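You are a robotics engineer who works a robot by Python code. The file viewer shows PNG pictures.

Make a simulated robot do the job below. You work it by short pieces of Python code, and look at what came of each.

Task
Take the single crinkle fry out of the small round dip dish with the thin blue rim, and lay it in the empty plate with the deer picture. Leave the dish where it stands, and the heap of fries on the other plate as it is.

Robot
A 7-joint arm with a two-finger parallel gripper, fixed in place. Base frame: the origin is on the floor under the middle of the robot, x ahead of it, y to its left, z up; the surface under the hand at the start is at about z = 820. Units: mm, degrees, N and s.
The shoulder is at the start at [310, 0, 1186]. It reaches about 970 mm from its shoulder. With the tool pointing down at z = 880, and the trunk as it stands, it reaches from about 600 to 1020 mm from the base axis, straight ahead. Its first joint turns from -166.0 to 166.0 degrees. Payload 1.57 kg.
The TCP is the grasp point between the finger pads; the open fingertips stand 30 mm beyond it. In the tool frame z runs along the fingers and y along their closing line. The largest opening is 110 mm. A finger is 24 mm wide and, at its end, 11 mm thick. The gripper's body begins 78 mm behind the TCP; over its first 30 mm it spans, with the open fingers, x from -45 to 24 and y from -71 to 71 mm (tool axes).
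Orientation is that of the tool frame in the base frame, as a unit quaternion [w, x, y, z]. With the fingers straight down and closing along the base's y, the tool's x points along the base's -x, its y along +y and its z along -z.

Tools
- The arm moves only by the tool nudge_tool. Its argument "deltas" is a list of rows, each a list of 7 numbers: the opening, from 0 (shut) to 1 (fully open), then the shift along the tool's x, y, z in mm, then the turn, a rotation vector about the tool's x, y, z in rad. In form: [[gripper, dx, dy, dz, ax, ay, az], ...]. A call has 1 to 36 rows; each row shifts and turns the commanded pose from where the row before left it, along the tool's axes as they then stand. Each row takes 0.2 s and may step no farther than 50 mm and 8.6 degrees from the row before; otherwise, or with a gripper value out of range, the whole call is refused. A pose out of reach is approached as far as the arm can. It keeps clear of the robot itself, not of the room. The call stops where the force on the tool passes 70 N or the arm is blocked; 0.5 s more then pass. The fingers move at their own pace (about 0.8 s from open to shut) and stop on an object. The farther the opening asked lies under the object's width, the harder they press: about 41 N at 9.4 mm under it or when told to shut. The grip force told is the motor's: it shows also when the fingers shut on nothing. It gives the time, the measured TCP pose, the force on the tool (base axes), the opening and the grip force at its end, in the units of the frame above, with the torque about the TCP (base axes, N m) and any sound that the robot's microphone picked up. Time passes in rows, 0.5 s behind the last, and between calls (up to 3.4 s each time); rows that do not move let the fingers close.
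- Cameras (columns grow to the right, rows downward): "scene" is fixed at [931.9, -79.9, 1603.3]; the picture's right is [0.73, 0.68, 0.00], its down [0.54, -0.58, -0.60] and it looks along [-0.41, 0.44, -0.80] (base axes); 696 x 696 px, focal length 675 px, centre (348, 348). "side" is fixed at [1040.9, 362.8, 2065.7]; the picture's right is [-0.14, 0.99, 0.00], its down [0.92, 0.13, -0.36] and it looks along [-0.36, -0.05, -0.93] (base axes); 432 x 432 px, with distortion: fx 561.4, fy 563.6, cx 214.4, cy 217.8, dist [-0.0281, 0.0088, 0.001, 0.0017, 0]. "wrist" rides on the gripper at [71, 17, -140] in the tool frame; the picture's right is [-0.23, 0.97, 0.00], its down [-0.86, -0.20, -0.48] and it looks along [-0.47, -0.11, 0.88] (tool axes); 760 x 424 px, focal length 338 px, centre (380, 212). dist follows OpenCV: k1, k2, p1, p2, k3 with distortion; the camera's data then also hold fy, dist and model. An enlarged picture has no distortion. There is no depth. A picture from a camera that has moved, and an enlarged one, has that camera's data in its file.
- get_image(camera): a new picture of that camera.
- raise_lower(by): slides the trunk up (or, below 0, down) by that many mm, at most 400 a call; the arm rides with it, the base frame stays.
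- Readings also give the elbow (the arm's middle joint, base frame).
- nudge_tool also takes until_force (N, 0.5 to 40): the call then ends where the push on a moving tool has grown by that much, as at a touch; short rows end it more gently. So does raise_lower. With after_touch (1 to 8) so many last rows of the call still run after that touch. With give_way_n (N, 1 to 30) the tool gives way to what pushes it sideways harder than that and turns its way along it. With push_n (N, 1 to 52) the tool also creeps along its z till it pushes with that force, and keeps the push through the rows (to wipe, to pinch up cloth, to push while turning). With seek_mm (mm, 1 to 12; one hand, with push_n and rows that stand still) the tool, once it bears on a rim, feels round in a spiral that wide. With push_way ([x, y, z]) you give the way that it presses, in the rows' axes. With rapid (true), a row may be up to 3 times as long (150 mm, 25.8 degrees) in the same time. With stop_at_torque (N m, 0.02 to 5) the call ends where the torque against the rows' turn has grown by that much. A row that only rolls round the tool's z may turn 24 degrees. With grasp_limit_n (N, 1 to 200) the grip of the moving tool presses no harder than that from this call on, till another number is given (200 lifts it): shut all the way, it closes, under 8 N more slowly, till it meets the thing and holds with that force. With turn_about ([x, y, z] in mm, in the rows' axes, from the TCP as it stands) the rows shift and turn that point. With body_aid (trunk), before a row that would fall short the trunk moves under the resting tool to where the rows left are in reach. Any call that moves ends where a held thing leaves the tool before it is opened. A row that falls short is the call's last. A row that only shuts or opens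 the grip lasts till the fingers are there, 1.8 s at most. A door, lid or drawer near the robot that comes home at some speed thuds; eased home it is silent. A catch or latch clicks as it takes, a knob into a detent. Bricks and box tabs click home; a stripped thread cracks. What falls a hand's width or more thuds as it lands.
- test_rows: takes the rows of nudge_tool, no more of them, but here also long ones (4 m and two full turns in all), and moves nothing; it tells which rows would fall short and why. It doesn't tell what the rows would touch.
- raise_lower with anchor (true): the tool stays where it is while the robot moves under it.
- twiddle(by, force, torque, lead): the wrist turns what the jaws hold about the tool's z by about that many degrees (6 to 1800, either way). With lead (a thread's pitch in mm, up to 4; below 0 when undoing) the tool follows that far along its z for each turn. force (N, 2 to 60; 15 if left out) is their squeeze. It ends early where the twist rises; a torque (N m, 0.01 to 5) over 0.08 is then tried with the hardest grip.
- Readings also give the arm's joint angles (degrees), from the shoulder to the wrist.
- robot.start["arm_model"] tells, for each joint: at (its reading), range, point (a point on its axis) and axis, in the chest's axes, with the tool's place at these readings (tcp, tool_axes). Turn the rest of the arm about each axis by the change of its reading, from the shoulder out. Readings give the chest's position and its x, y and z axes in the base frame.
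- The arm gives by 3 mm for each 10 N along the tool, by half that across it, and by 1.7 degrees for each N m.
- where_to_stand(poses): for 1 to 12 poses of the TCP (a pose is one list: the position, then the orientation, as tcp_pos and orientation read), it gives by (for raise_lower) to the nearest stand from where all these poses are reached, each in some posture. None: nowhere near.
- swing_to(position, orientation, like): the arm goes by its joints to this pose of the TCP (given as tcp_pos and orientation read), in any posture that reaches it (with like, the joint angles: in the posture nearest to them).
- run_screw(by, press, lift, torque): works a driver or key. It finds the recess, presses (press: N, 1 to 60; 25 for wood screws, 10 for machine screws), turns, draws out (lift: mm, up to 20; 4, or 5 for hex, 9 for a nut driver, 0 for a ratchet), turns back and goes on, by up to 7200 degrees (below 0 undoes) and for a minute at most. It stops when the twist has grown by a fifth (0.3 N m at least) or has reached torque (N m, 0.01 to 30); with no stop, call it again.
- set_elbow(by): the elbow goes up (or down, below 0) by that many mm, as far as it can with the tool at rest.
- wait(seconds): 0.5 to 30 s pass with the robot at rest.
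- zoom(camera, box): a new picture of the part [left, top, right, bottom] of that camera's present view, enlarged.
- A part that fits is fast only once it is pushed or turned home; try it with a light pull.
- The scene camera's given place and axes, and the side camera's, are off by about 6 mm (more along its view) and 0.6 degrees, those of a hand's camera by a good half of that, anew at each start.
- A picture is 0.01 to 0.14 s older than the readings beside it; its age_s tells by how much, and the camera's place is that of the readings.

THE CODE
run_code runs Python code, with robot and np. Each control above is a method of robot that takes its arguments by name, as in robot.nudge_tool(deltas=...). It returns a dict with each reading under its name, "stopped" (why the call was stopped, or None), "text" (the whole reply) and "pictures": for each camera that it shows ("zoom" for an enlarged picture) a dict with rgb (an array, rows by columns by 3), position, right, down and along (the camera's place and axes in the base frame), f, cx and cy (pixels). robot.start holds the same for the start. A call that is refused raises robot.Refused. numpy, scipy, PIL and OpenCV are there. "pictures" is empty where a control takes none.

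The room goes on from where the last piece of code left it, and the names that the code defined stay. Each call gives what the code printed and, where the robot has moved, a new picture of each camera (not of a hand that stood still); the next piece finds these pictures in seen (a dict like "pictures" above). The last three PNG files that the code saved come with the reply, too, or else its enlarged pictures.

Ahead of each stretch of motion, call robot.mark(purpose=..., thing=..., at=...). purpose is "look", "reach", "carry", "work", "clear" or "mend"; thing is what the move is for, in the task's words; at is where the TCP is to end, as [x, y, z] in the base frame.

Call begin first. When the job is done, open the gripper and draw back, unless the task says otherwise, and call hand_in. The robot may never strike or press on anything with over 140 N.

Request:
begin()

```text
The code runs in /workdir/runs/start0.
t: 0.0
tcp_pos: [325.5, 382.8, 1065.2]
orientation: [-0.001, -0.001, 1.0, -0.001]
contact_force: [0.0, -0.6, 0.9]
torque: [-0.02, -0.05, 0.02]
grip_width: 110.2
gripper_force: 0.1
joint angles: [-140.0, 83.4, 63.8, 125.1, -100.1, -115.2, 14.2]
elbow: [39.4, 269.7, 1158.9]
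trunk travel left (down, up): [-361.0, 249.0]
chest position: [309.8, 1.3, 1185.4]
chest axes: [[1.0, 0.0004, -0.0001], [-0.0004, 1.0, -0.001], [0.0001, 0.001, 1.0]]
at 0 s; pictures: scene, wrist, side
```

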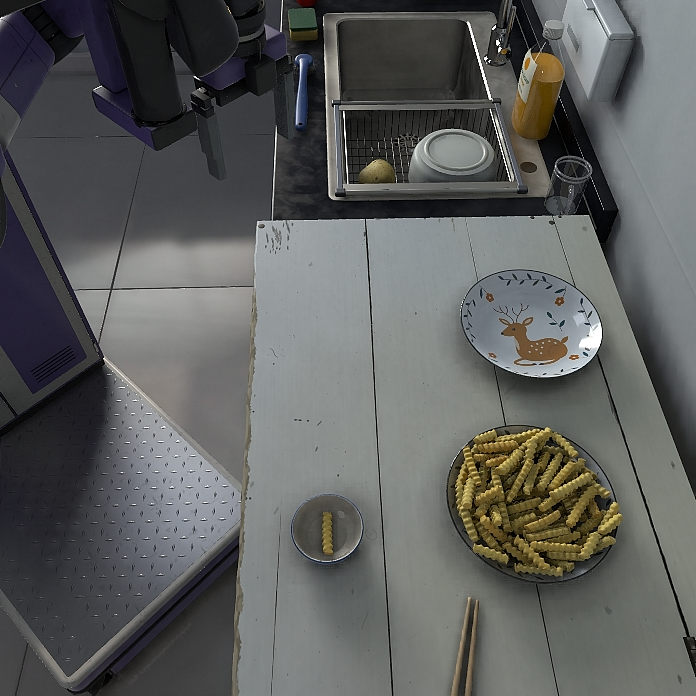

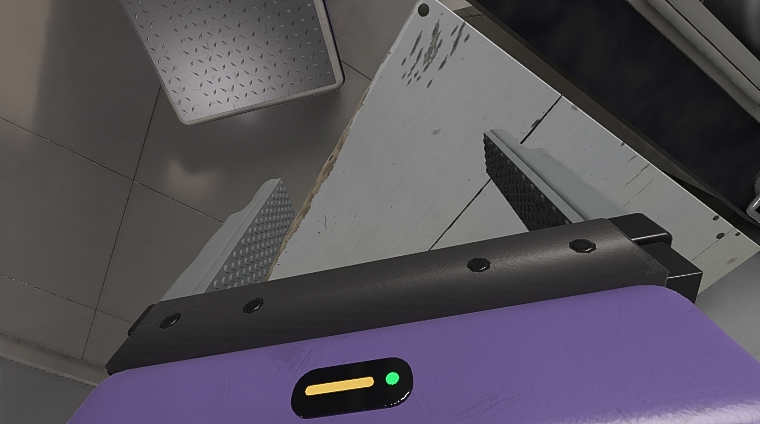

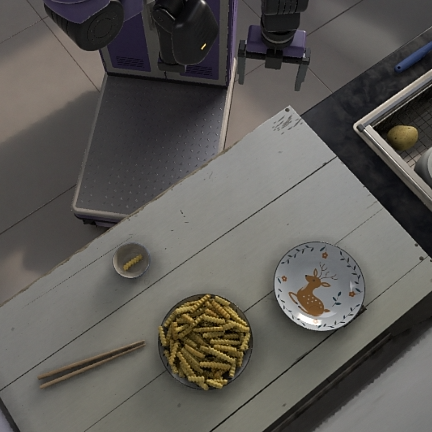

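```python
print(robot.start.keys())
for k,v in robot.start.items():
    if k not in ('pictures','text'): print(k,v)
for k,p in robot.start['pictures'].items():
    print(k,{a:b for a,b in p.items() if a!='rgb'})
z1=robot.zoom(camera='scene',box=[270,470,386,586])['pictures']['zoom']
z2=robot.zoom(camera='side',box=[95,225,167,297])['pictures']['zoom']
z3=robot.zoom(camera='scene',box=[445,240,620,415])['pictures']['zoom']
for p in (z1,z2,z3): print(p['rgb'].shape,{a:b for a,b in p.items() if a!='rgb'})
```

```text
dict_keys(['stopped', 'text', 't', 'tcp_pos', 'orientation', 'contact_force', 'torque', 'grip_width', 'gripper_force', 'joint angles', 'elbow', 'trunk travel left (down, up)', 'chest position', 'chest axes', 'pictures', 'arm_model'])
stopped None
t 0.0
tcp_pos [325.5, 382.8, 1065.2]
orientation [-0.001, -0.001, 1.0, -0.001]
contact_force [0.0, -0.6, 0.9]
torque [-0.02, -0.05, 0.02]
grip_width 110.2
gripper_force 0.1
joint angles [-140.0, 83.4, 63.8, 125.1, -100.1, -115.2, 14.2]
elbow [39.4, 269.7, 1158.9]
trunk travel left (down, up) [-361.0, 249.0]
chest position [309.8, 1.3, 1185.4]
chest axes [[1.0, 0.0004, -0.0001], [-0.0004, 1.0, -0.001], [0.0001, 0.001, 1.0]]
arm_model {'at': [-140.02, 83.42, 63.77, 125.09, -100.1, -115.17, 14.18], 'range': [[-164.0, 164.0], [-84.0, 124.0], [-147.0, 147.0], [2.0, 147.0], [-164.0, 164.0], [-115.0, 115.0], [-172.0, 172.0]], 'point': [[-0.1, -1.3, 100.8], [-0.1, -1.2, 0.8], [-87.2, 71.8, -12.3], [-270.1, 269.7, -26.0], [-187.0, 329.3, 26.2], [14.8, 380.3, 124.1], [14.9, 380.4, 54.1]], 'axis': [[0.0001, 0.001, -1.0], [0.6425, 0.7663, 0.0008], [-0.7612, 0.6384, -0.1139], [0.3628, 0.2737, -0.8908], [0.8774, 0.2217, 0.4255], [0.2454, -0.9694, -0.0009], [0.0, 0.0009, -1.0]], 'slides': [False, False, False, False, False, False, False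], 'tcp': [14.9, 380.6, -118.9], 'tool_axes': [[-1.0, -0.0005, 0.0], [-0.0005, 1.0, 0.0009], [0.0, 0.0009, -1.0]]}
scene {'position': array([ 931.9,  -79.9, 1603.3]), 'right': array([0.7343, 0.6789, 0.    ]), 'down': array([ 0.5406, -0.5847, -0.6049]), 'along': array([-0.4107,  0.4442, -0.7963]), 'f': 675.0, 'cx': 348.0, 'cy': 348.0, 'age_s': 0.037}
wrist {'position': array([ 253.9,  398.7, 1205.8]), 'right': array([ 0.2273,  0.9738, -0.001 ]), 'down': array([ 0.855 , -0.1992,  0.4789]), 'along': array([ 0.4662, -0.1096, -0.8778]), 'f': 337.9, 'cx': 380.0, 'cy': 212.0, 'age_s': 0.022}
side {'position': array([1040.9,  362.8, 2065.7]), 'right': array([-0.1415,  0.9899,  0.    ]), 'down': array([ 0.9226,  0.1319, -0.3624]), 'along': array([-0.3588, -0.0513, -0.932 ]), 'f': 561.4, 'cx': 214.4, 'cy': 217.8, 'fy': 563.6, 'dist': array([-0.0281,  0.0088,  0.001 ,  0.0017,  0.    ]), 'model': 'radial', 'age_s': 0.033}
(696, 696, 3) {'position': array([ 931.9,  -79.9, 1603.3]), 'right': array([0.7343, 0.6789, 0.    ]), 'down': array([ 0.5406, -0.5847, -0.6049]), 'along': array([-0.4107,  0.4442, -0.7963]), 'f': 4050.0, 'cx': 468.0, 'cy': -732.0, 'age_s': 0.037}
(432, 432, 3) {'position': array([1040.9,  362.8, 2065.7]), 'right': array([-0.1415,  0.9899,  0.    ]), 'down': array([ 0.9226,  0.1319, -0.3624]), 'along': array([-0.3588, -0.0513, -0.932 ]), 'f': 3354.9, 'cx': 715.6, 'cy': -41.6, 'age_s': 0.033}
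(696, 696, 3) {'position': array([ 931.9,  -79.9, 1603.3]), 'right': array([0.7343, 0.6789, 0.    ]), 'down': array([ 0.5406, -0.5847, -0.6049]), 'along': array([-0.4107,  0.4442, -0.7963]), 'f': 2684.6, 'cx': -385.8, 'cy': 429.5, 'age_s': 0.037}
at 0 s; pictures: 002_zoom.png, 003_zoom.png, 004_zoom.png
```

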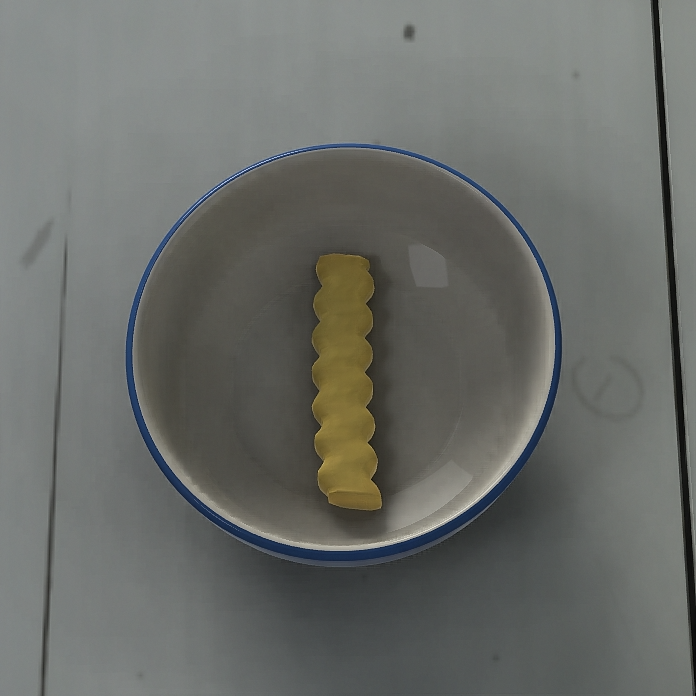

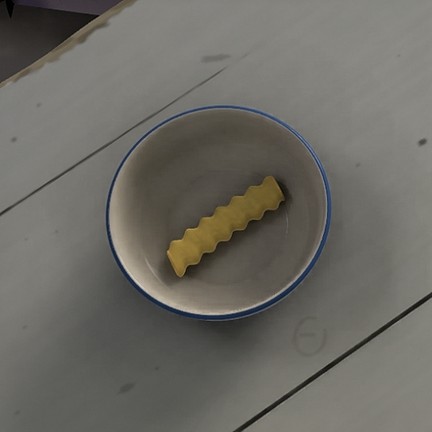

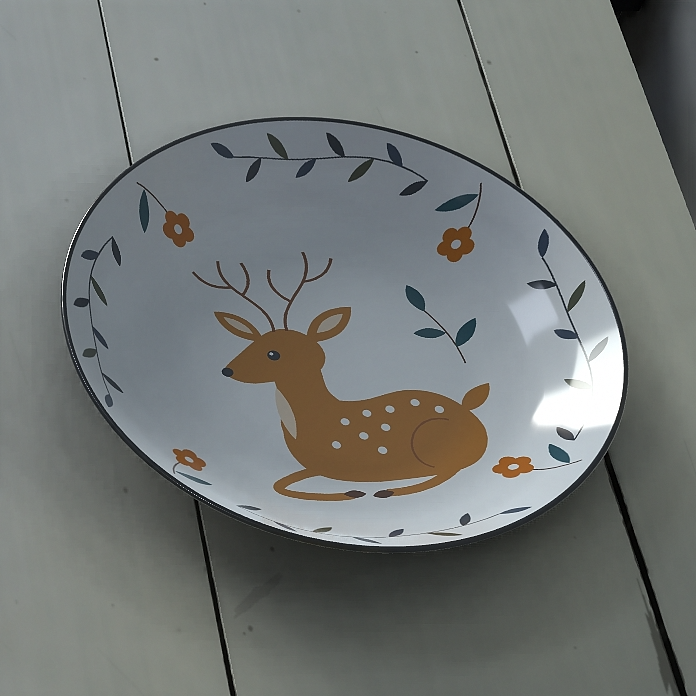

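```python
import cv2
from scipy.spatial.transform import Rotation as Rot
from scipy.optimize import least_squares
def ray(p,u,v):
    x=(u-p['cx'])/p['f']; y=(v-p['cy'])/p.get('fy',p['f'])
    if 'dist' in p:
        K=np.array([[p['f'],0,p['cx']],[0,p['fy'],p['cy']],[0,0,1]])
        x,y=cv2.undistortPoints(np.array([[[u,v]]],float),K,p['dist'])[0,0]
    d=p['right']*x+p['down']*y+p['along']
    return np.array(p['position'],float),d/np.linalg.norm(d)
def onz(p,u,v,z):
    o,d=ray(p,u,v); return o+d*(z-o[2])/d[2]
def tri(*obs):
    A=np.zeros((3,3));b=np.zeros(3);rs=[]
    for p,u,v in obs:
        o,d=ray(p,u,v);M=np.eye(3)-np.outer(d,d);A+=M;b+=M@o;rs.append((o,M))
    X=np.linalg.solve(A,b)
    return X,[round(float(np.linalg.norm(M@(X-o))),1) for o,M in rs]
def proj(p,X):
    d=np.array(X)-p['position']
    return np.array([p['cx']+p['f']*(d@p['right'])/(d@p['along']),p['cy']+p.get('fy',p['f'])*(d@p['down'])/(d@p['along'])])
np.set_printoptions(precision=2,suppress=True)
print('table spot',tri((z1,409,32),(z2,422,142)))
print('table ring',tri((z1,607,385),(z2,310,336)))
print('table smear',tri((z1,37,243),(z2,215,58)))
print('fry far',tri((z1,343,256),(z2,278,188)))
print('fry near',tri((z1,354,493),(z2,175,262)))
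def bluepts(p):
    im=p['rgb'].astype(int)
    m=(im[...,2]-im[...,0]>35)&(im[...,2]-im[...,1]>12)
    v,u=np.nonzero(m); return u,v
for p in (z1,z2):
    u,v=bluepts(p)
    k=v>80;u=u[k];v=v[k]
    for z in (830,840,850,860,870):
        P=np.array([onz(p,a,b,z) for a,b in zip(u[::5],v[::5])])
        r=least_squares(lambda q:np.hypot(P[:,0]-q[0],P[:,1]-q[1])-q[2],[*P[:,:2].mean(0),40])
        print(z,r.x,np.std(r.fun))
z4=robot.zoom(camera='side',box=[265,230,375,340])['pictures']['zoom']
z5=robot.zoom(camera='side',box=[255,90,327,162])['pictures']['zoom']
z6=robot.zoom(camera='scene',box=[235,190,351,306])['pictures']['zoom']
```

```text
table spot (array([660.01, 193.9 , 834.14]), [1.9, 1.9])
table ring (array([741.23, 165.06, 833.26]), [1.6, 1.6])
table smear (array([637.73, 108.51, 835.48]), [1.7, 1.7])
fry far (array([689.29, 144.76, 847.73]), [1.2, 1.2])
fry near (array([723.58, 111.78, 847.37]), [1.5, 1.5])
830 [697.74 136.69  42.81] 0.40631212796452293
840 [700.77 133.89  42.25] 0.4010578653502147
850 [703.8  131.09  41.7 ] 0.39580360273590426
860 [706.83 128.29  41.15] 0.3905493401215961
870 [709.85 125.49  40.59] 0.385295077507286
830 [695.   120.48  42.3 ] 0.3273393193125247
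840 [697.8  122.44  41.96] 0.3246902999768238
850 [700.6  124.4   41.62] 0.32204128064112825
860 [703.4  126.36  41.28] 0.3193922613054229
870 [706.2  128.32  40.93] 0.3167432419697238
at 0 s; pictures: 005_zoom.png, 006_zoom.png, 007_zoom.png
```

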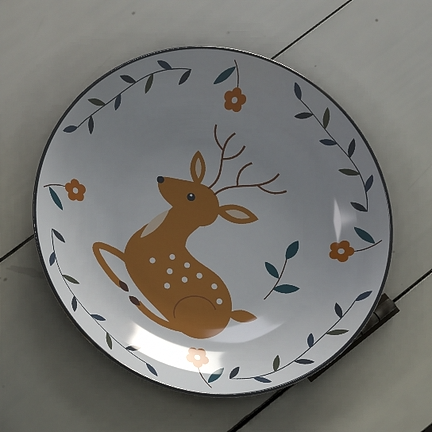

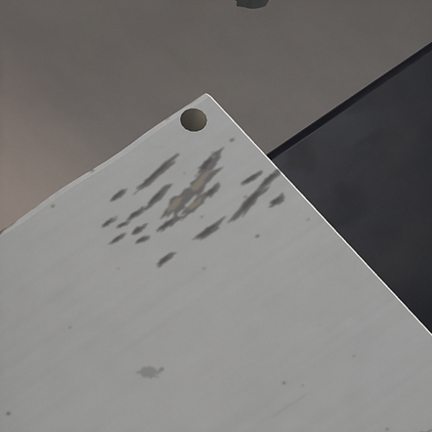

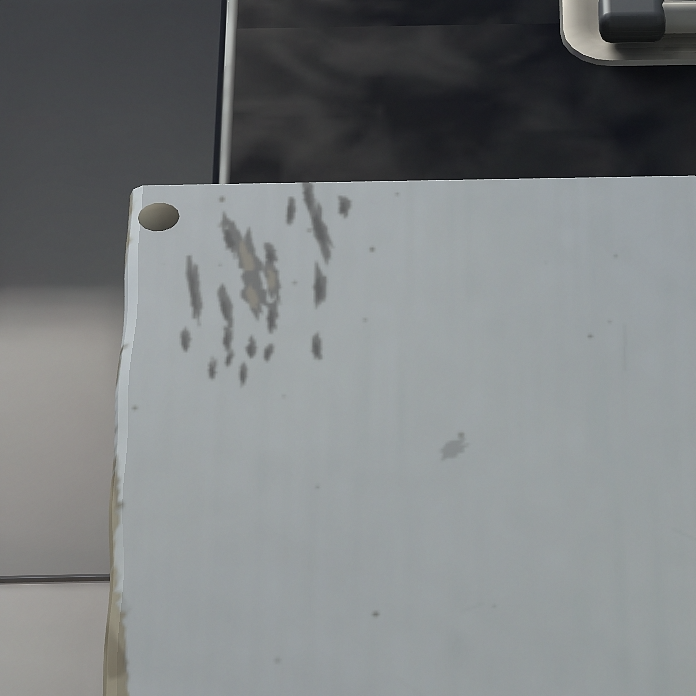

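```python
z7=robot.zoom(camera='wrist',box=[370,0,660,162])['pictures']['zoom']
z8=robot.zoom(camera='scene',box=[170,50,310,190])['pictures']['zoom']
z9=robot.zoom(camera='side',box=[230,15,320,105])['pictures']['zoom']
print(z7['rgb'].shape)
for n,a,b in [('eye',(273,355),(191,197)),('nose',(227,372),(160,179)),('flower',(178,228),(235,99)),('flower2',(455,243),(341,252)),('flower3',(513,466),(197,356)),('flower4',(189,460),(75,190)),('twig',(465,362),(264,299))]:
    print(n,tri((z3,*a),(z4,*b)))
print('nail',tri((z6,158,216),(z5,194,120)))
print('blot',tri((z6,453,447),(z5,149,372)))
```

```text
(424, 760, 3)
eye (array([687.35, 537.97, 835.78]), [2.7, 2.7])
nose (array([679.61, 519.37, 836.51]), [2.9, 2.9])
flower (array([628.55, 557.45, 845.15]), [3.2, 3.2])
flower2 (array([709.32, 623.43, 843.25]), [2.5, 2.5])
flower3 (array([780.28, 547.06, 843.86]), [2.9, 2.9])
flower4 (array([695.51, 470.72, 845.27]), [2.8, 2.8])
twig (array([740.69, 583.43, 835.31]), [2.8, 2.8])
nail (array([253.4 , 438.12, 834.34]), [3.1, 3.1])
blot (array([375.42, 431.02, 833.69]), [3.0, 3.0])
at 0 s; pictures: 008_zoom.png, 009_zoom.png, 010_zoom.png
```

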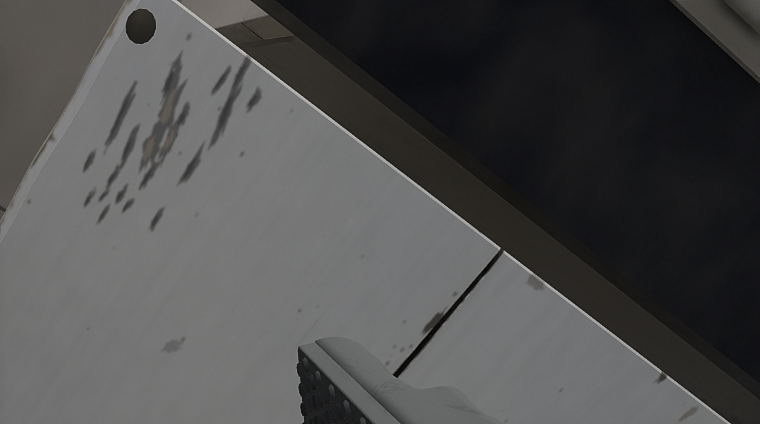

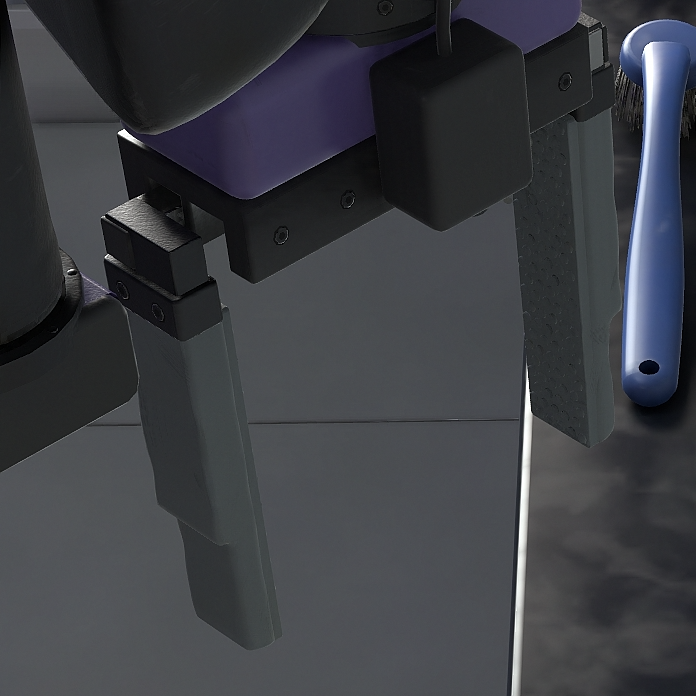

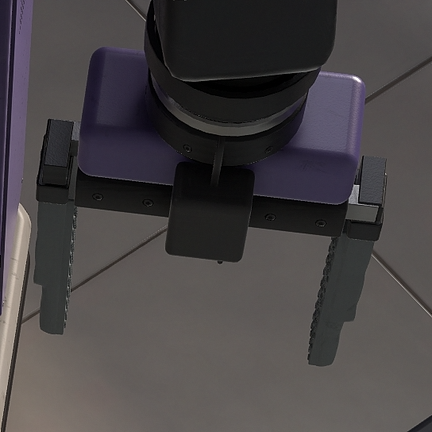

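```python
for s in (-1,1):
    X=[337.5,382.8+s*55,1035.2]
    print(s,proj(z8,X),proj(z9,X))
print('nail sw',tri((z6,158,216),(z7,141,26)), tri((z5,194,120),(z7,141,26)))
print('blot sw',tri((z6,453,447),(z7,174,345)), tri((z5,149,372),(z7,174,345)))
for p in (z1,z3,z6,z8): p['cam']=0
for p in (z2,z4,z5,z9): p['cam']=1
z7['cam']=2
pts={
 'T_spot':[(z1,409,32),(z2,422,142)],
 'T_ring':[(z1,607,385),(z2,310,336)],
 'T_smear':[(z1,37,243),(z2,215,58)],
 'T_nail':[(z6,158,216),(z5,194,120),(z7,141,26)],
 'T_blot':[(z6,453,447),(z5,149,372),(z7,174,345)],
 'T_m1':[(z6,345,206),(z5,277,201),(z7,254,98)],
 'T_m2':[(z6,317,346),(z5,166,259),(z7,157,219)],
 'fry_far':[(z1,343,256),(z2,278,188)],
 'fry_near':[(z1,354,493),(z2,175,262)],
}
for n,a,b in [('eye',(273,355),(191,197)),('nose',(227,372),(160,179)),('flower',(178,228),(235,99)),('flower2',(455,243),(341,252)),('flower3',(513,466),(197,356)),('flower4',(189,460),(75,190)),('twig',(465,362),(264,299))]:
    pts[n]=[(z3,*a),(z4,*b)]
known=[(np.array([337.5,327.8,1035.2]),[(z8,282,636),(z9,63,333)]),(np.array([337.5,437.8,1035.2]),[(z8,588,447),(z9,308,364)])]
def corr(p,c):
    c=c[p['cam']]
    A=np.c_[p['right'],p['down'],p['along']]
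    B=A@Rot.from_rotvec(c[3:]).as_matrix()
    q=dict(p);q['position']=p['position']+A@c[:3];q['right'],q['down'],q['along']=B.T
    return q
def BA():
    names=list(pts)
    X0=np.array([tri(*pts[n])[0] for n in names])
    def f(x):
        c=x[:18].reshape(3,6);zt=x[18];X=x[19:].reshape(-1,3);r=[]
        for i in range(3):
            k=0.6 if i==2 else 1
            r+=list(c[i,:3]/(k*np.array([3,3,5])))+list(c[i,3:]/np.radians(0.35*k))
        for n,P in zip(names,X):
            for p,u,v in pts[n]:
                r+=list((proj(corr(p,c),P)-[u,v])/(p['f']*(0.002 if p['cam']==2 else 0.0006)))
            if n.startswith('T_'): r.append((P[2]-zt)/0.5)
        for P,ob in known:
            for p,u,v in ob: r+=list((proj(corr(p,c),P)-[u,v])/(p['f']*0.002))
        return np.array(r)
    s=least_squares(f,np.r_[np.zeros(18),825,X0.ravel()],x_scale='jac')
    cov=np.linalg.inv(s.jac.T@s.jac);sd=np.sqrt(np.diag(cov))
    c=s.x[:18].reshape(3,6)
    print('cost',s.cost,'table',s.x[18],sd[18]);print(c[:,:3],np.degrees(c[:,3:]))
    out={}
    for n,P,e in zip(names,s.x[19:].reshape(-1,3),sd[19:].reshape(-1,3)): print(n,P,e);out[n]=P
    return c,out
C,PP=BA()
```

```text
-1 [274.31 655.28] [ 68.91 351.01]
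1 [577.01 465.89] [311.05 380.3 ]
nail sw (array([249.13, 443.48, 825.39]), [0.7, 0.7]) (array([249.1 , 439.62, 833.69]), [2.3, 2.3])
blot sw (array([370.65, 437.8 , 822.38]), [0.6, 0.6]) (array([368.73, 433.7 , 827.97]), [3.0, 3.0])
cost 4.751963117071137 table 818.4028419255601 2.510909556465671
[[-0.72  2.09  0.69]
 [ 0.39  1.53  1.91]
 [-1.05  0.19 -0.23]] [[-0.11 -0.   -0.37]
 [-0.23  0.13  0.01]
 [-0.01 -0.12  0.02]]
T_spot [659.64 196.43 818.46] [1.74 1.79 2.55]
T_ring [742.12 167.35 818.43] [1.87 1.99 2.55]
T_smear [636.79 109.91 818.44] [1.88 1.8  2.56]
T_nail [248.27 442.05 818.47] [1.98 1.47 2.57]
T_blot [371.45 435.49 818.33] [1.62 1.47 2.49]
T_m1 [282.61 480.98 818.27] [1.86 1.58 2.56]
T_m2 [317.56 436.92 818.42] [1.74 1.45 2.52]
fry_far [689.27 146.61 832.8 ] [1.91 1.89 3.19]
fry_near [724.19 113.34 832.16] [1.97 1.99 3.29]
eye [687.63 543.18 824.34] [1.83 2.15 3.31]
nose [679.87 524.45 824.88] [1.81 2.1  3.26]
flower [628.18 562.79 833.29] [1.81 2.1  3.25]
flower2 [709.64 629.19 832.59] [1.93 2.36 3.52]
flower3 [781.61 552.22 833.62] [1.93 2.29 3.42]
flower4 [696.   475.42 833.62] [1.78 2.02 3.13]
twig [741.51 588.91 824.69] [1.92 2.32 3.49]
at 0 s; pictures: none, as the robot has not moved
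```

```python
for p in (z1,z2):
    u,v=bluepts(p);k=v>80;u=u[k];v=v[k];q=corr(p,C)
    for z in (840,845,850):
        P=np.array([onz(q,a,b,z) for a,b in zip(u[::5],v[::5])])
        r=least_squares(lambda q:np.hypot(P[:,0]-q[0],P[:,1]-q[1])-q[2],[*P[:,:2].mean(0),40])
        print(z,r.x,np.std(r.fun))
for p,uv in ((z3,[(62,290),(300,118),(627,370),(400,551),(131,166),(521,190),(197,499),(608,455)]),(z4,[(32,215),(200,46),(395,228),(220,396),(273,60),(310,376)])):
    q=corr(p,C)
    for z in (835,840,845,850):
        P=np.array([onz(q,a,b,z) for a,b in uv])
        r=least_squares(lambda q:np.hypot(P[:,0]-q[0],P[:,1]-q[1])-q[2],[*P[:,:2].mean(0),40])
        print('plate',z,r.x,np.std(r.fun))
def Rq(q): return Rot.from_quat([q[1],q[2],q[3],q[0]])
def qR(R): x,y,z,w=R.as_quat(); return [w,x,y,z]
def down(yaw): return Rot.from_euler('z',yaw,degrees=True)*Rq([0,0,1,0])
def rows_from(p0,R0,poses):
    rows=[];p=np.array(p0,float);R=R0
    for P,RR,g in poses:
        rows.append([float(g),*map(float,R.inv().apply(np.array(P)-p)),*map(float,(R.inv()*RR).as_rotvec())]);p=np.array(P,float);R=RR
    return rows
def ease(t): return t*t*(3-2*t)
def bez(ctrl,n):
    ctrl=np.array(ctrl,float);from math import comb
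    t=np.linspace(0,1,600);m=len(ctrl)-1
    B=sum(np.outer(comb(m,i)*t**i*(1-t)**(m-i),ctrl[i]) for i in range(m+1))
    s=np.r_[0,np.cumsum(np.linalg.norm(np.diff(B,axis=0),axis=1))];s/=s[-1]
    e=ease(np.arange(1,n+1)/n)
    return np.c_[[np.interp(e,s,B[:,i]) for i in range(3)]].T,e
def path(p0,R0,ctrl,R1,g0,g1,n):
    P,e=bez([p0,*ctrl],n);rv=(R0.inv()*R1).as_rotvec()
    return rows_from(p0,R0,[(a,R0*Rot.from_rotvec(rv*b),g0+(g1-g0)*b) for a,b in zip(P,e)])
p0=np.array(robot.start['tcp_pos']);R0=Rq(robot.start['orientation'])
fc=(PP['fry_far']+PP['fry_near'])/2;d=PP['fry_near']-PP['fry_far'];yaw=np.degrees(np.arctan2(d[1],d[0]));print(fc,yaw)
hover=np.array([fc[0],fc[1],905.])
rows=path(p0,R0,[[520,300,1050],[fc[0],fc[1],1020],hover],down(yaw),1,24/110,18)
print(np.array(rows))
print(robot.test_rows(deltas=rows)['text'])
print(robot.where_to_stand(poses=[[*hover,*qR(down(yaw))],[fc[0],fc[1],853,*qR(down(yaw))],[706,555,855,*qR(down(yaw))],[706,555,950,*qR(down(yaw))]]))
```

```text
840 [703.91 131.49  42.09] 0.40542494532331075
845 [705.41 130.1   41.82] 0.4027628875955103
850 [706.91 128.7   41.54] 0.4001008298677113
840 [703.92 127.21  41.78] 0.32344205422997047
845 [705.3  128.17  41.61] 0.32212012109017074
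850 [706.68 129.14  41.44] 0.320798187950375
plate 835 [700.42 565.47 103.43] 0.5225649218120105
plate 840 [701.93 561.25 102.75] 0.5191560948266308
plate 845 [703.44 557.03 102.08] 0.5157472678412599
plate 850 [704.96 552.81 101.4 ] 0.5123384408558613
plate 835 [700.13 555.   103.03] 0.4909546518461255
plate 840 [701.52 554.22 102.61] 0.48895624916094543
plate 845 [702.91 553.44 102.19] 0.48695784647575
plate 850 [704.3  552.66 101.77] 0.4849594437905546
[706.73 129.97 832.48] -43.61519106367211
[[  0.99  -4.22  -1.82   0.33  -0.    -0.     0.01]
 [  0.97 -11.98  -5.22   0.96  -0.    -0.     0.02]
 [  0.94 -18.78  -8.18   1.58  -0.    -0.     0.03]
 [  0.9  -24.66 -10.58   2.24  -0.    -0.     0.04]
 [  0.85 -29.65 -12.31   2.97  -0.    -0.     0.05]
 [  0.8  -33.76 -13.29   3.84  -0.    -0.     0.05]
 [  0.74 -36.99 -13.5    4.88  -0.    -0.     0.06]
 [  0.67 -39.27 -12.97   6.12  -0.    -0.     0.06]
 [  0.61 -40.5  -11.78   7.62  -0.    -0.     0.06]
 [  0.54 -40.58 -10.08   9.42  -0.    -0.     0.06]
 [  0.48 -39.35  -8.07  11.56  -0.    -0.     0.06]
 [  0.42 -36.61  -5.93  14.07  -0.    -0.     0.06]
 [  0.37 -32.06  -3.87  16.92  -0.    -0.     0.05]
 [  0.32 -25.34  -2.1   19.72  -0.    -0.     0.05]
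 [  0.28 -16.5   -0.81  21.15  -0.    -0.     0.04]
 [  0.24  -7.58  -0.16  19.03  -0.    -0.     0.03]
 [  0.23  -1.94   0.    12.95  -0.    -0.     0.02]
 [  0.22  -0.14   0.     4.6   -0.    -0.     0.01]]
would fall short: row 7, 8, 9, 10, 11, 12 (row 7: the arm would meet the robot's body; short by 33.0 mm and 3.0 degrees; another posture of the arm reaches the last pose; with body_aid the robot looks for a place from which the rows are in reach)
{'stopped': None, 'text': 'by: 0.0', 'by': 0.0, 'pictures': {}}
at 0 s; pictures: scene, wrist, side
```

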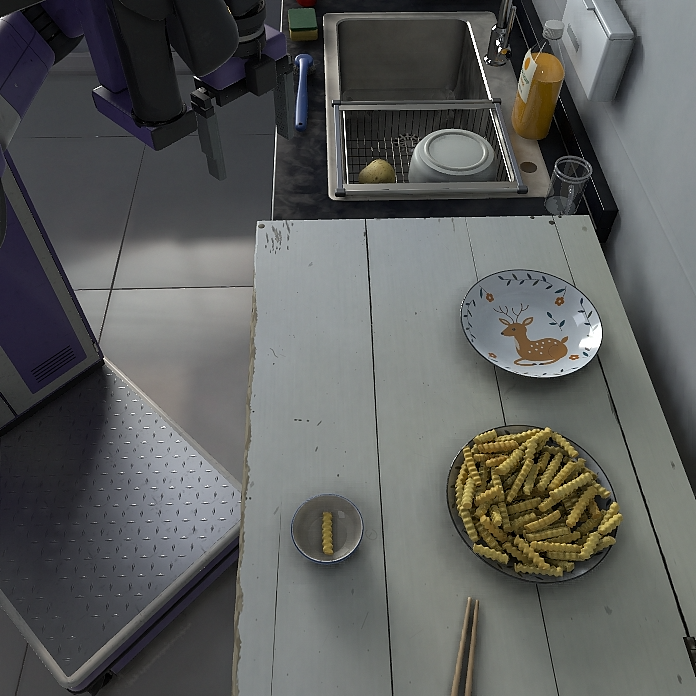

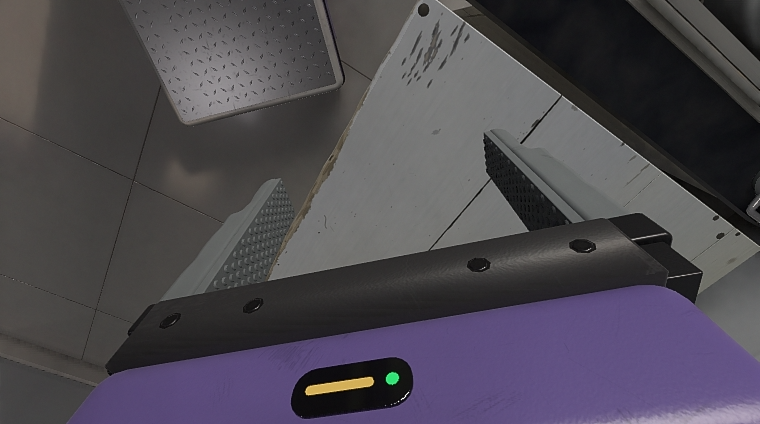

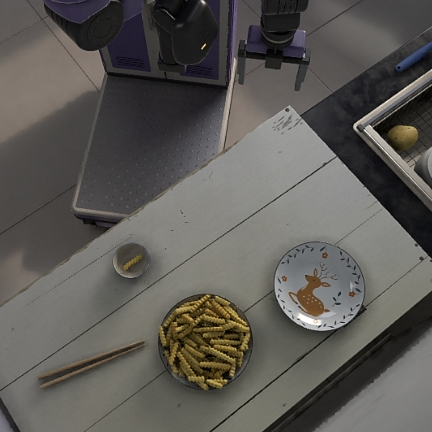

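```python
for c1,c2 in (([520,383,1050],[fc[0],fc[1],1020]),([560,400,1060],[fc[0],fc[1]+30,1040]),([600,400,1060],[fc[0],fc[1]+40,1040]),([600,440,1060],[fc[0]+10,fc[1]+60,1040]),([650,440,1060],[fc[0]+10,fc[1]+80,1040])):
    rows=path(p0,R0,[c1,c2,hover],down(yaw),1,24/110,18)
    ext=rows_from(hover,down(yaw),[([fc[0],fc[1],853],down(yaw),.2),([fc[0],fc[1],930],down(yaw),.2),([705,553,930],down(yaw),.2),([705,553,855],down(yaw),.2),([705,553,960],down(yaw),.2)])
    print(c1,c2,np.linalg.norm(np.array(rows)[:,1:4],axis=1).sum(),robot.test_rows(deltas=rows+ext))
```

```text
[520, 383, 1050] [np.float64(706.728899771644), np.float64(129.97209865368671), 1020] 524.3105149102569 {'stopped': None, 'text': 'every row is in reach', 'every row is in reach': '', 'pictures': {}}
[560, 400, 1060] [np.float64(706.728899771644), np.float64(159.97209865368671), 1040] 541.7050857564435 {'stopped': None, 'text': 'every row is in reach', 'every row is in reach': '', 'pictures': {}}
[600, 400, 1060] [np.float64(706.728899771644), np.float64(169.97209865368671), 1040] 550.2405551737863 {'stopped': None, 'text': 'every row is in reach', 'every row is in reach': '', 'pictures': {}}
[600, 440, 1060] [np.float64(716.728899771644), np.float64(189.97209865368671), 1040] 565.656283928121 {'stopped': None, 'text': "would fall short: row 23 (row 23: the arm would meet the robot's body; short by 12.0 mm and 0.0 degrees; another posture of the arm reaches the last pose; with body_aid the robot looks for a place from which the rows are in reach)", 'would fall short': "row 23 (row 23: the arm would meet the robot's body; short by 12.0 mm and 0.0 degrees; another posture of the arm reaches the last pose; with body_aid the robot looks for a place from which the rows are in reach)", 'pictures': {}}
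[650, 440, 1060] [np.float64(716.728899771644), np.float64(209.97209865368671), 1040] 580.104938522805 {'stopped': None, 'text': 'every row is in reach', 'every row is in reach': '', 'pictures': {}}
at 0 s; pictures: scene, wrist, side
```

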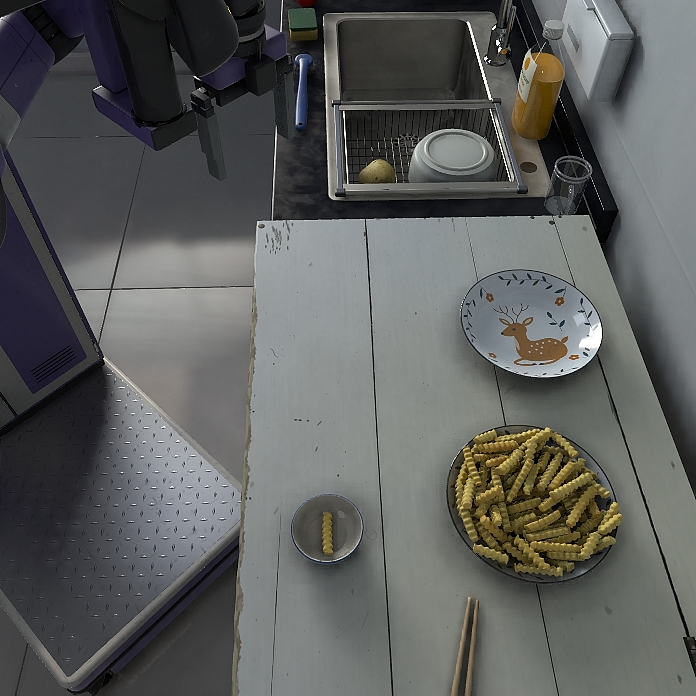

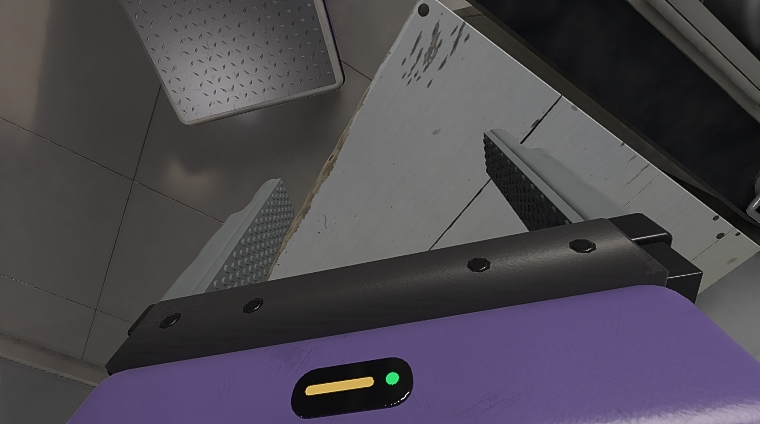

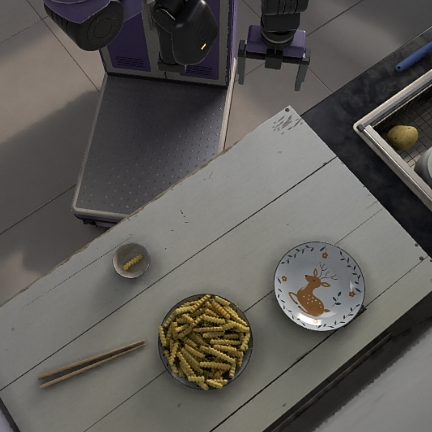

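```python
rows=path(p0,R0,[[560,400,1060],[fc[0],fc[1]+30,1040],hover],down(yaw),1,24/110,18)
robot.mark(purpose='reach',thing='the single crinkle fry in the dip dish',at=[float(a) for a in hover])
r=robot.nudge_tool(deltas=rows);print(r['text'])
```

```text
t: 5.3
tcp_pos: [705.7, 129.0, 907.4]
orientation: [0.0, 0.373, 0.928, 0.0]
contact_force: [-0.2, -0.2, -0.5]
torque: [0.01, -0.02, -0.02]
grip_width: 24.0
gripper_force: 0.0
joint angles: [-74.1, 80.0, 88.9, 122.1, -81.8, -96.2, -3.9]
elbow: [450.7, 350.1, 1119.4]
joints allow a turn about the tool's z of: [50.0, -170.0]
trunk travel left (down, up): [-361.0, 249.0]
chest position: [310.8, -0.3, 1184.6]
chest axes: [[1.0, 0.0, -0.0005], [0.0, 1.0, -0.0009], [0.0005, 0.0009, 1.0]]
at 5 s; pictures: scene, wrist, side
```

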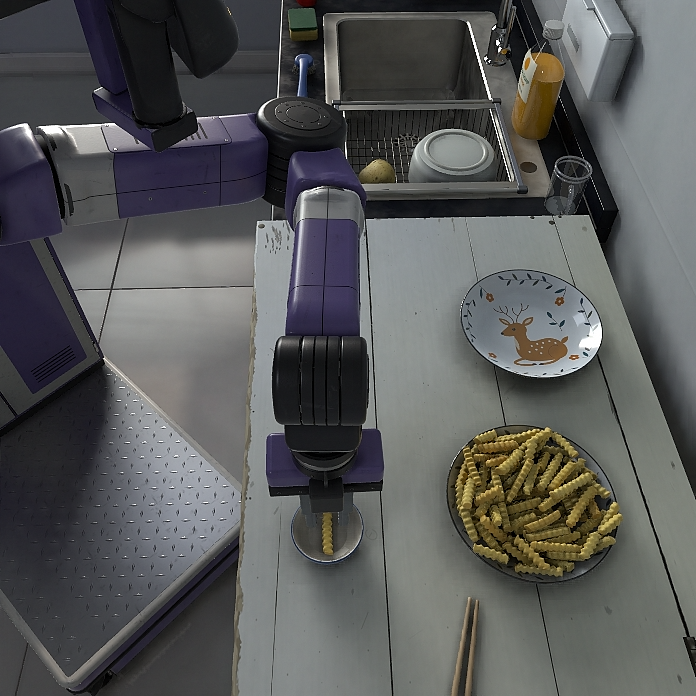

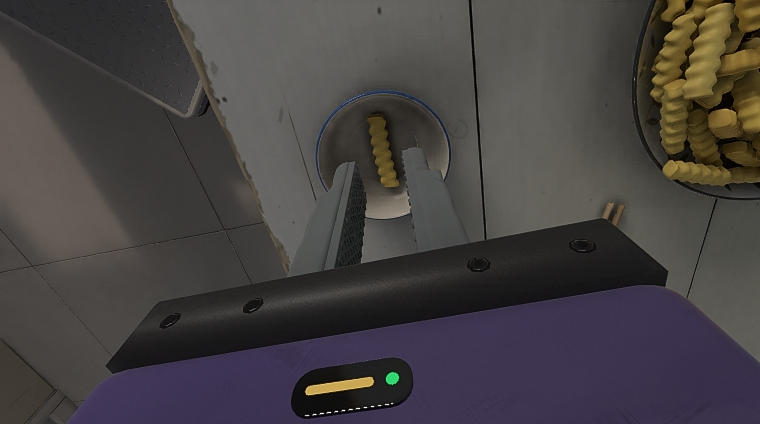

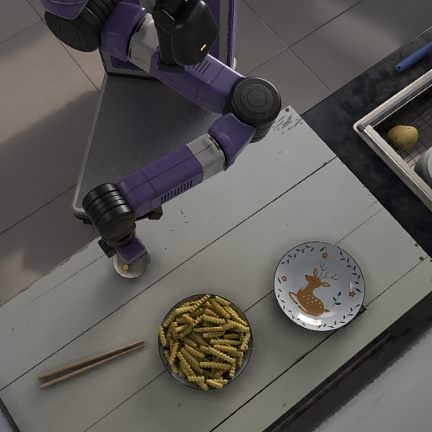

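```python
w1=robot.zoom(camera='wrist',box=[255,80,515,225])['pictures']['zoom'];w1['cam']=2
s1=robot.zoom(camera='scene',box=[270,470,386,586])['pictures']['zoom'];s1['cam']=0
d1=robot.zoom(camera='side',box=[95,225,167,297])['pictures']['zoom'];d1['cam']=1
wf=dict(seen['wrist']);wf['cam']=2
print({a:b for a,b in w1.items() if a!='rgb'})
pm=np.array(r['tcp_pos']);Rm=Rq(r['orientation'])
for n in ('fry_far','fry_near','T_ring','T_smear'): print(n,proj(corr(w1,C),PP[n]))
print(proj(corr(wf,C),PP['T_spot']))
for sx in (-12,12):
  for sy in (-12,12):
    X=pm+Rm.apply([sx,sy,30]);print(sx,sy,proj(corr(w1,C),X),proj(corr(s1,C),X))
```

```text
{'position': array([ 665.5,  189.5, 1046.9]), 'right': array([0.84, 0.55, 0.  ]), 'down': array([ 0.48, -0.74,  0.48]), 'along': array([ 0.26, -0.4 , -0.88]), 'f': 987.8, 'cx': 365.4, 'cy': 385.9, 'age_s': 0.027, 'cam': 2}
fry_far [352.89 106.79]
fry_near [400.72 306.37]
T_ring [592.85 142.56]
T_smear [ 72.75 101.48]
[379.49   9.91]
-12 -12 [326.74 360.23] [274.71 345.09]
-12 12 [448.95 334.77] [403.21 338.5 ]
12 -12 [294.41 245.71] [271.39 224.36]
12 12 [423.89 216.97] [397.48 218.04]
at 5 s; pictures: 022_zoom.png, 023_zoom.png, 024_zoom.png
```

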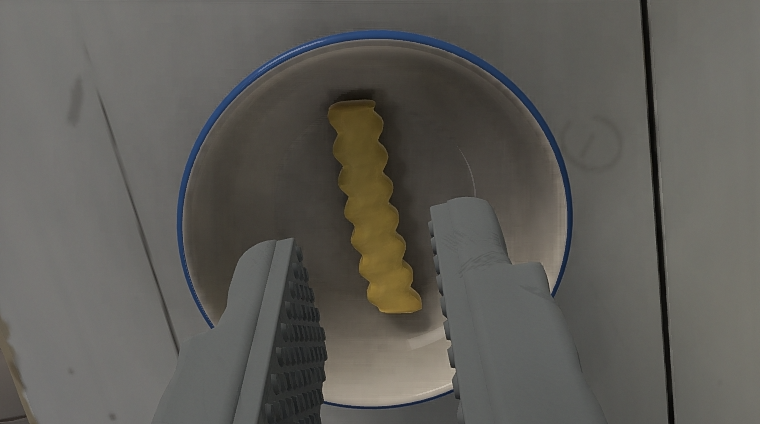

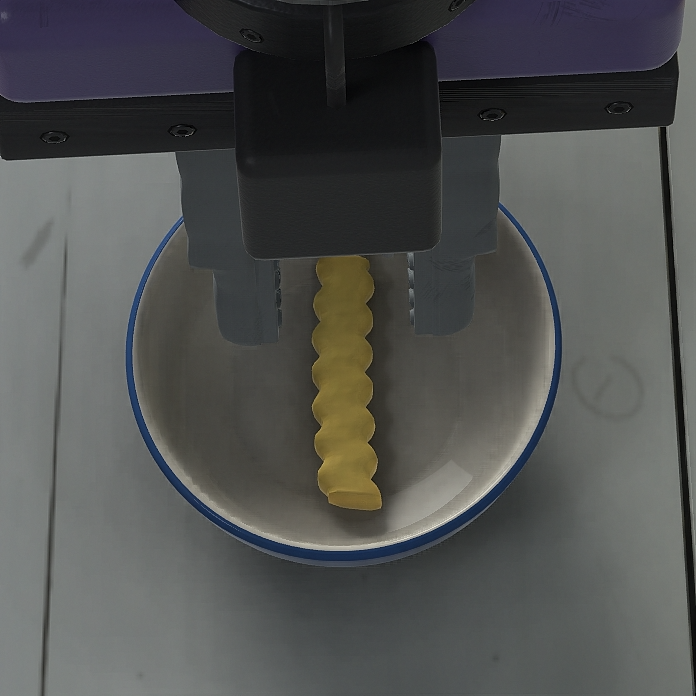

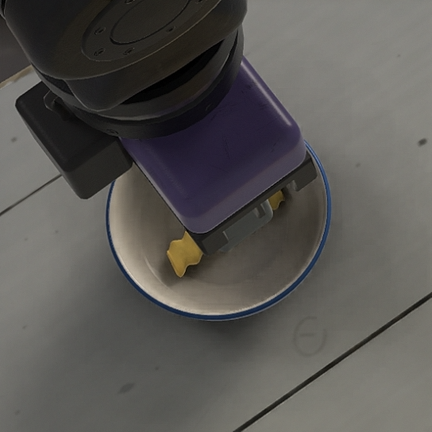

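```python
pts['fry_far'].append((w1,352,105));pts['fry_near'].append((w1,400,311))
pts['T_ring'].append((w1,592,143));pts['T_smear'].append((w1,75,101));pts['T_spot'].append((wf,379.5,10))
known+= [(pm+Rm.apply([-12,0,30]),[(s1,347,338)]),(pm+Rm.apply([12,0,30]),[(w1,362,222)])]
C,PP=BA()
fc=(PP['fry_far']+PP['fry_near'])/2
for n in ('fry_far','fry_near'): print(n,Rm.inv().apply(PP[n]-pm))
print(fc,Rm.inv().apply(fc-pm))
```

```text
cost 6.400486907051865 table 819.5253702656724 1.4047637525620187
[[-1.36  2.48  0.04]
 [ 0.36  1.37  1.39]
 [-1.48  1.81 -0.88]] [[-0.12  0.01 -0.24]
 [-0.23  0.07  0.14]
 [-0.04 -0.16 -0.01]]
T_spot [659.84 195.01 819.56] [0.53 0.56 1.48]
T_ring [742.25 165.77 819.55] [0.58 0.55 1.43]
T_smear [637.09 108.67 819.58] [0.55 0.57 1.45]
T_nail [249.4  441.07 819.6 ] [0.93 0.89 1.47]
T_blot [372.52 434.36 819.47] [0.86 0.85 1.44]
T_m1 [283.76 479.95 819.37] [0.92 0.94 1.47]
T_m2 [318.65 435.87 819.55] [0.87 0.86 1.45]
fry_far [689.2  145.27 833.38] [0.5  0.53 1.64]
fry_near [724.57 111.52 834.73] [0.54 0.57 1.54]
eye [688.4  541.57 824.79] [1.17 1.34 2.49]
nose [680.61 522.86 825.36] [1.15 1.3  2.45]
flower [629.03 561.28 833.77] [1.22 1.37 2.44]
flower2 [710.54 627.54 832.88] [1.26 1.55 2.65]
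flower3 [782.32 550.51 833.91] [1.16 1.39 2.59]
flower4 [696.64 473.84 834.13] [1.08 1.2  2.36]
twig [742.31 587.22 825.01] [1.21 1.47 2.64]
fry_far [23.17  0.33 74.02]
fry_near [-25.72   0.45  72.67]
[706.89 128.4  834.05] [-1.27  0.39 73.35]
at 5 s; pictures: none, as the robot has not moved
```

```python
dz=np.array([4,5,5,5,5,5,5,5,4,3,2,1.5,1.5]);e=np.cumsum(dz)/dz.sum();de=np.diff(np.r_[0,e])
rows=[[20/110,-1.2*a,0.4*a,float(z),0,0,0] for a,z in zip(de,dz)]
robot.mark(purpose='reach',thing='the single crinkle fry in the dip dish',at=[706.9,128.4,856.4])
r=robot.nudge_tool(deltas=rows,until_force=3);print(r['text'])
w2=robot.zoom(camera='wrist',box=[255,110,515,255])['pictures']['zoom'];w2['cam']=2
s2=robot.zoom(camera='scene',box=[270,470,386,586])['pictures']['zoom'];s2['cam']=0
```

```text
t: 8.5
tcp_pos: [707.9, 127.9, 857.3]
orientation: [0.001, 0.372, 0.928, 0.0]
contact_force: [0.0, -1.0, 1.0]
torque: [-0.01, -0.01, -0.01]
grip_width: 20.0
gripper_force: 0.0
joint angles: [-74.6, 75.9, 94.1, 120.7, -75.7, -93.6, -2.6]
elbow: [438.7, 347.2, 1088.9]
joints allow a turn about the tool's z of: [80.0, -170.0]
trunk travel left (down, up): [-360.0, 250.0]
chest position: [310.8, -0.4, 1184.6]
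chest axes: [[1.0, 0.0, -0.0005], [0.0, 1.0, -0.0009], [0.0005, 0.0009, 1.0]]
stopped in row 13: the force on the tool changed by as much as was asked; the commanded pose now lies on the row's line, as far along as the tool got
at 8 s; pictures: scene, wrist, side, 026_zoom.png, 027_zoom.png
```

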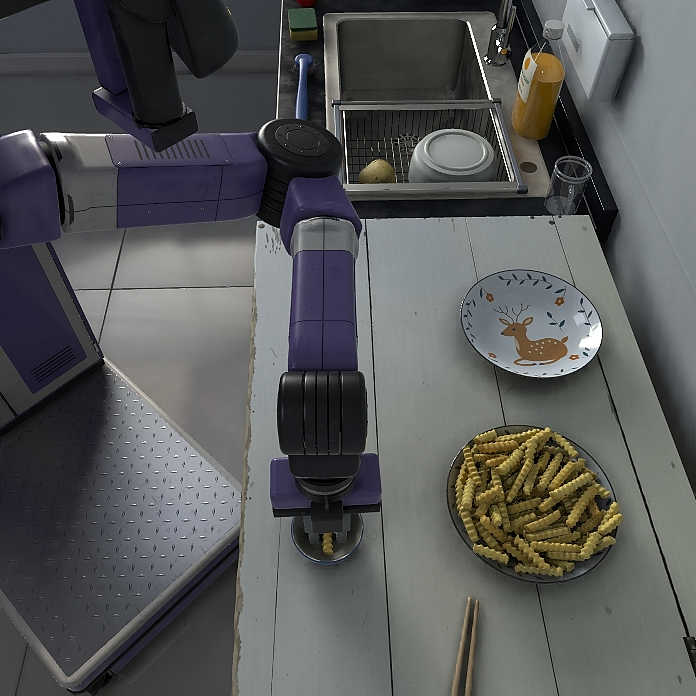

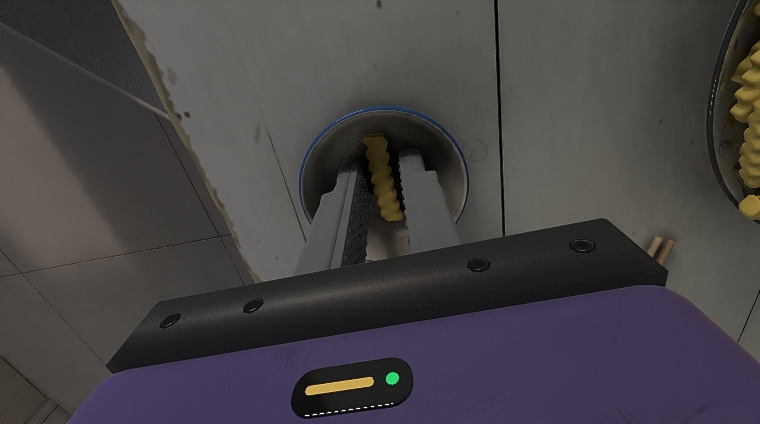

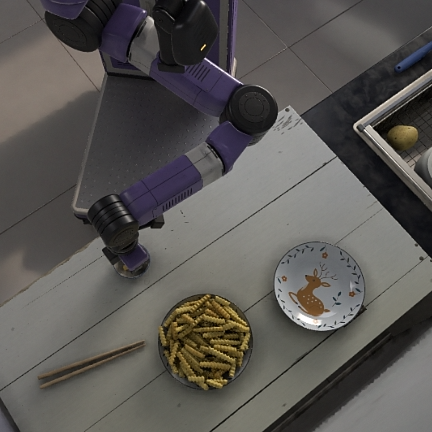

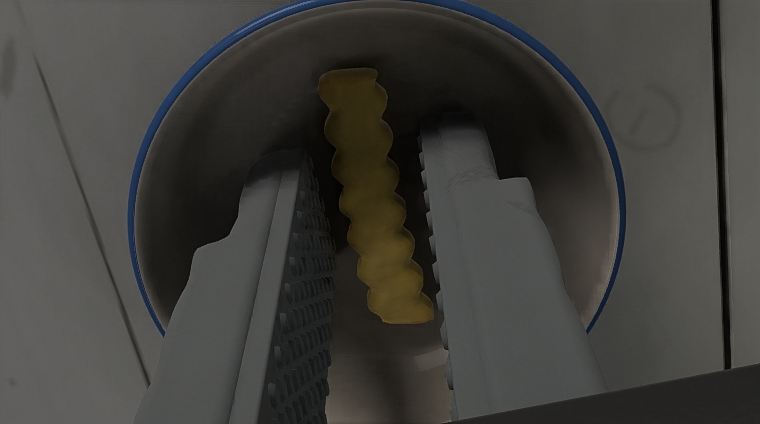

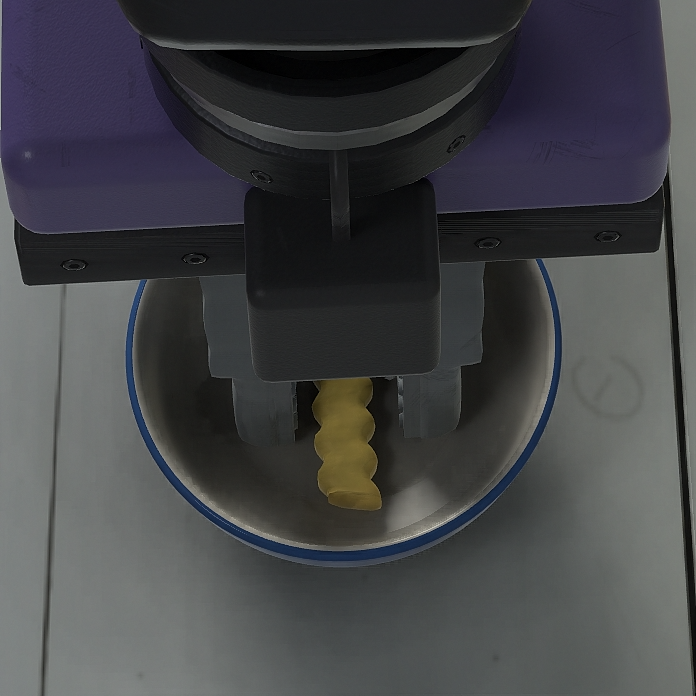

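```python
robot.mark(purpose='reach',thing='the single crinkle fry in the dip dish',at=r['tcp_pos'])
r=robot.nudge_tool(deltas=[[0,0,0,0,0,0,0]],grasp_limit_n=5);print(r['text'])
w3=robot.zoom(camera='wrist',box=[255,110,515,255])['pictures']['zoom'];w3['cam']=2
s3=robot.zoom(camera='scene',box=[270,470,386,586])['pictures']['zoom'];s3['cam']=0
```

```text
t: 9.7
tcp_pos: [708.0, 128.4, 857.5]
orientation: [0.0, 0.371, 0.929, -0.001]
contact_force: [0.3, 0.5, 1.7]
mean force: [0.09, -0.21, 1.09]
torque: [0.01, 0.02, -0.01]
grip_width: 9.5
gripper_force: 14.4
joint angles: [-74.6, 75.9, 94.0, 120.5, -75.9, -93.7, -2.4]
elbow: [438.7, 347.2, 1088.9]
joints allow a turn about the tool's z of: [80.0, -170.0]
trunk travel left (down, up): [-360.0, 250.0]
chest position: [310.8, -0.4, 1184.6]
chest axes: [[1.0, 0.0, -0.0005], [0.0, 1.0, -0.0009], [0.0005, 0.0009, 1.0]]
at 10 s; pictures: scene, wrist, side, 030_zoom.png, 031_zoom.png
```

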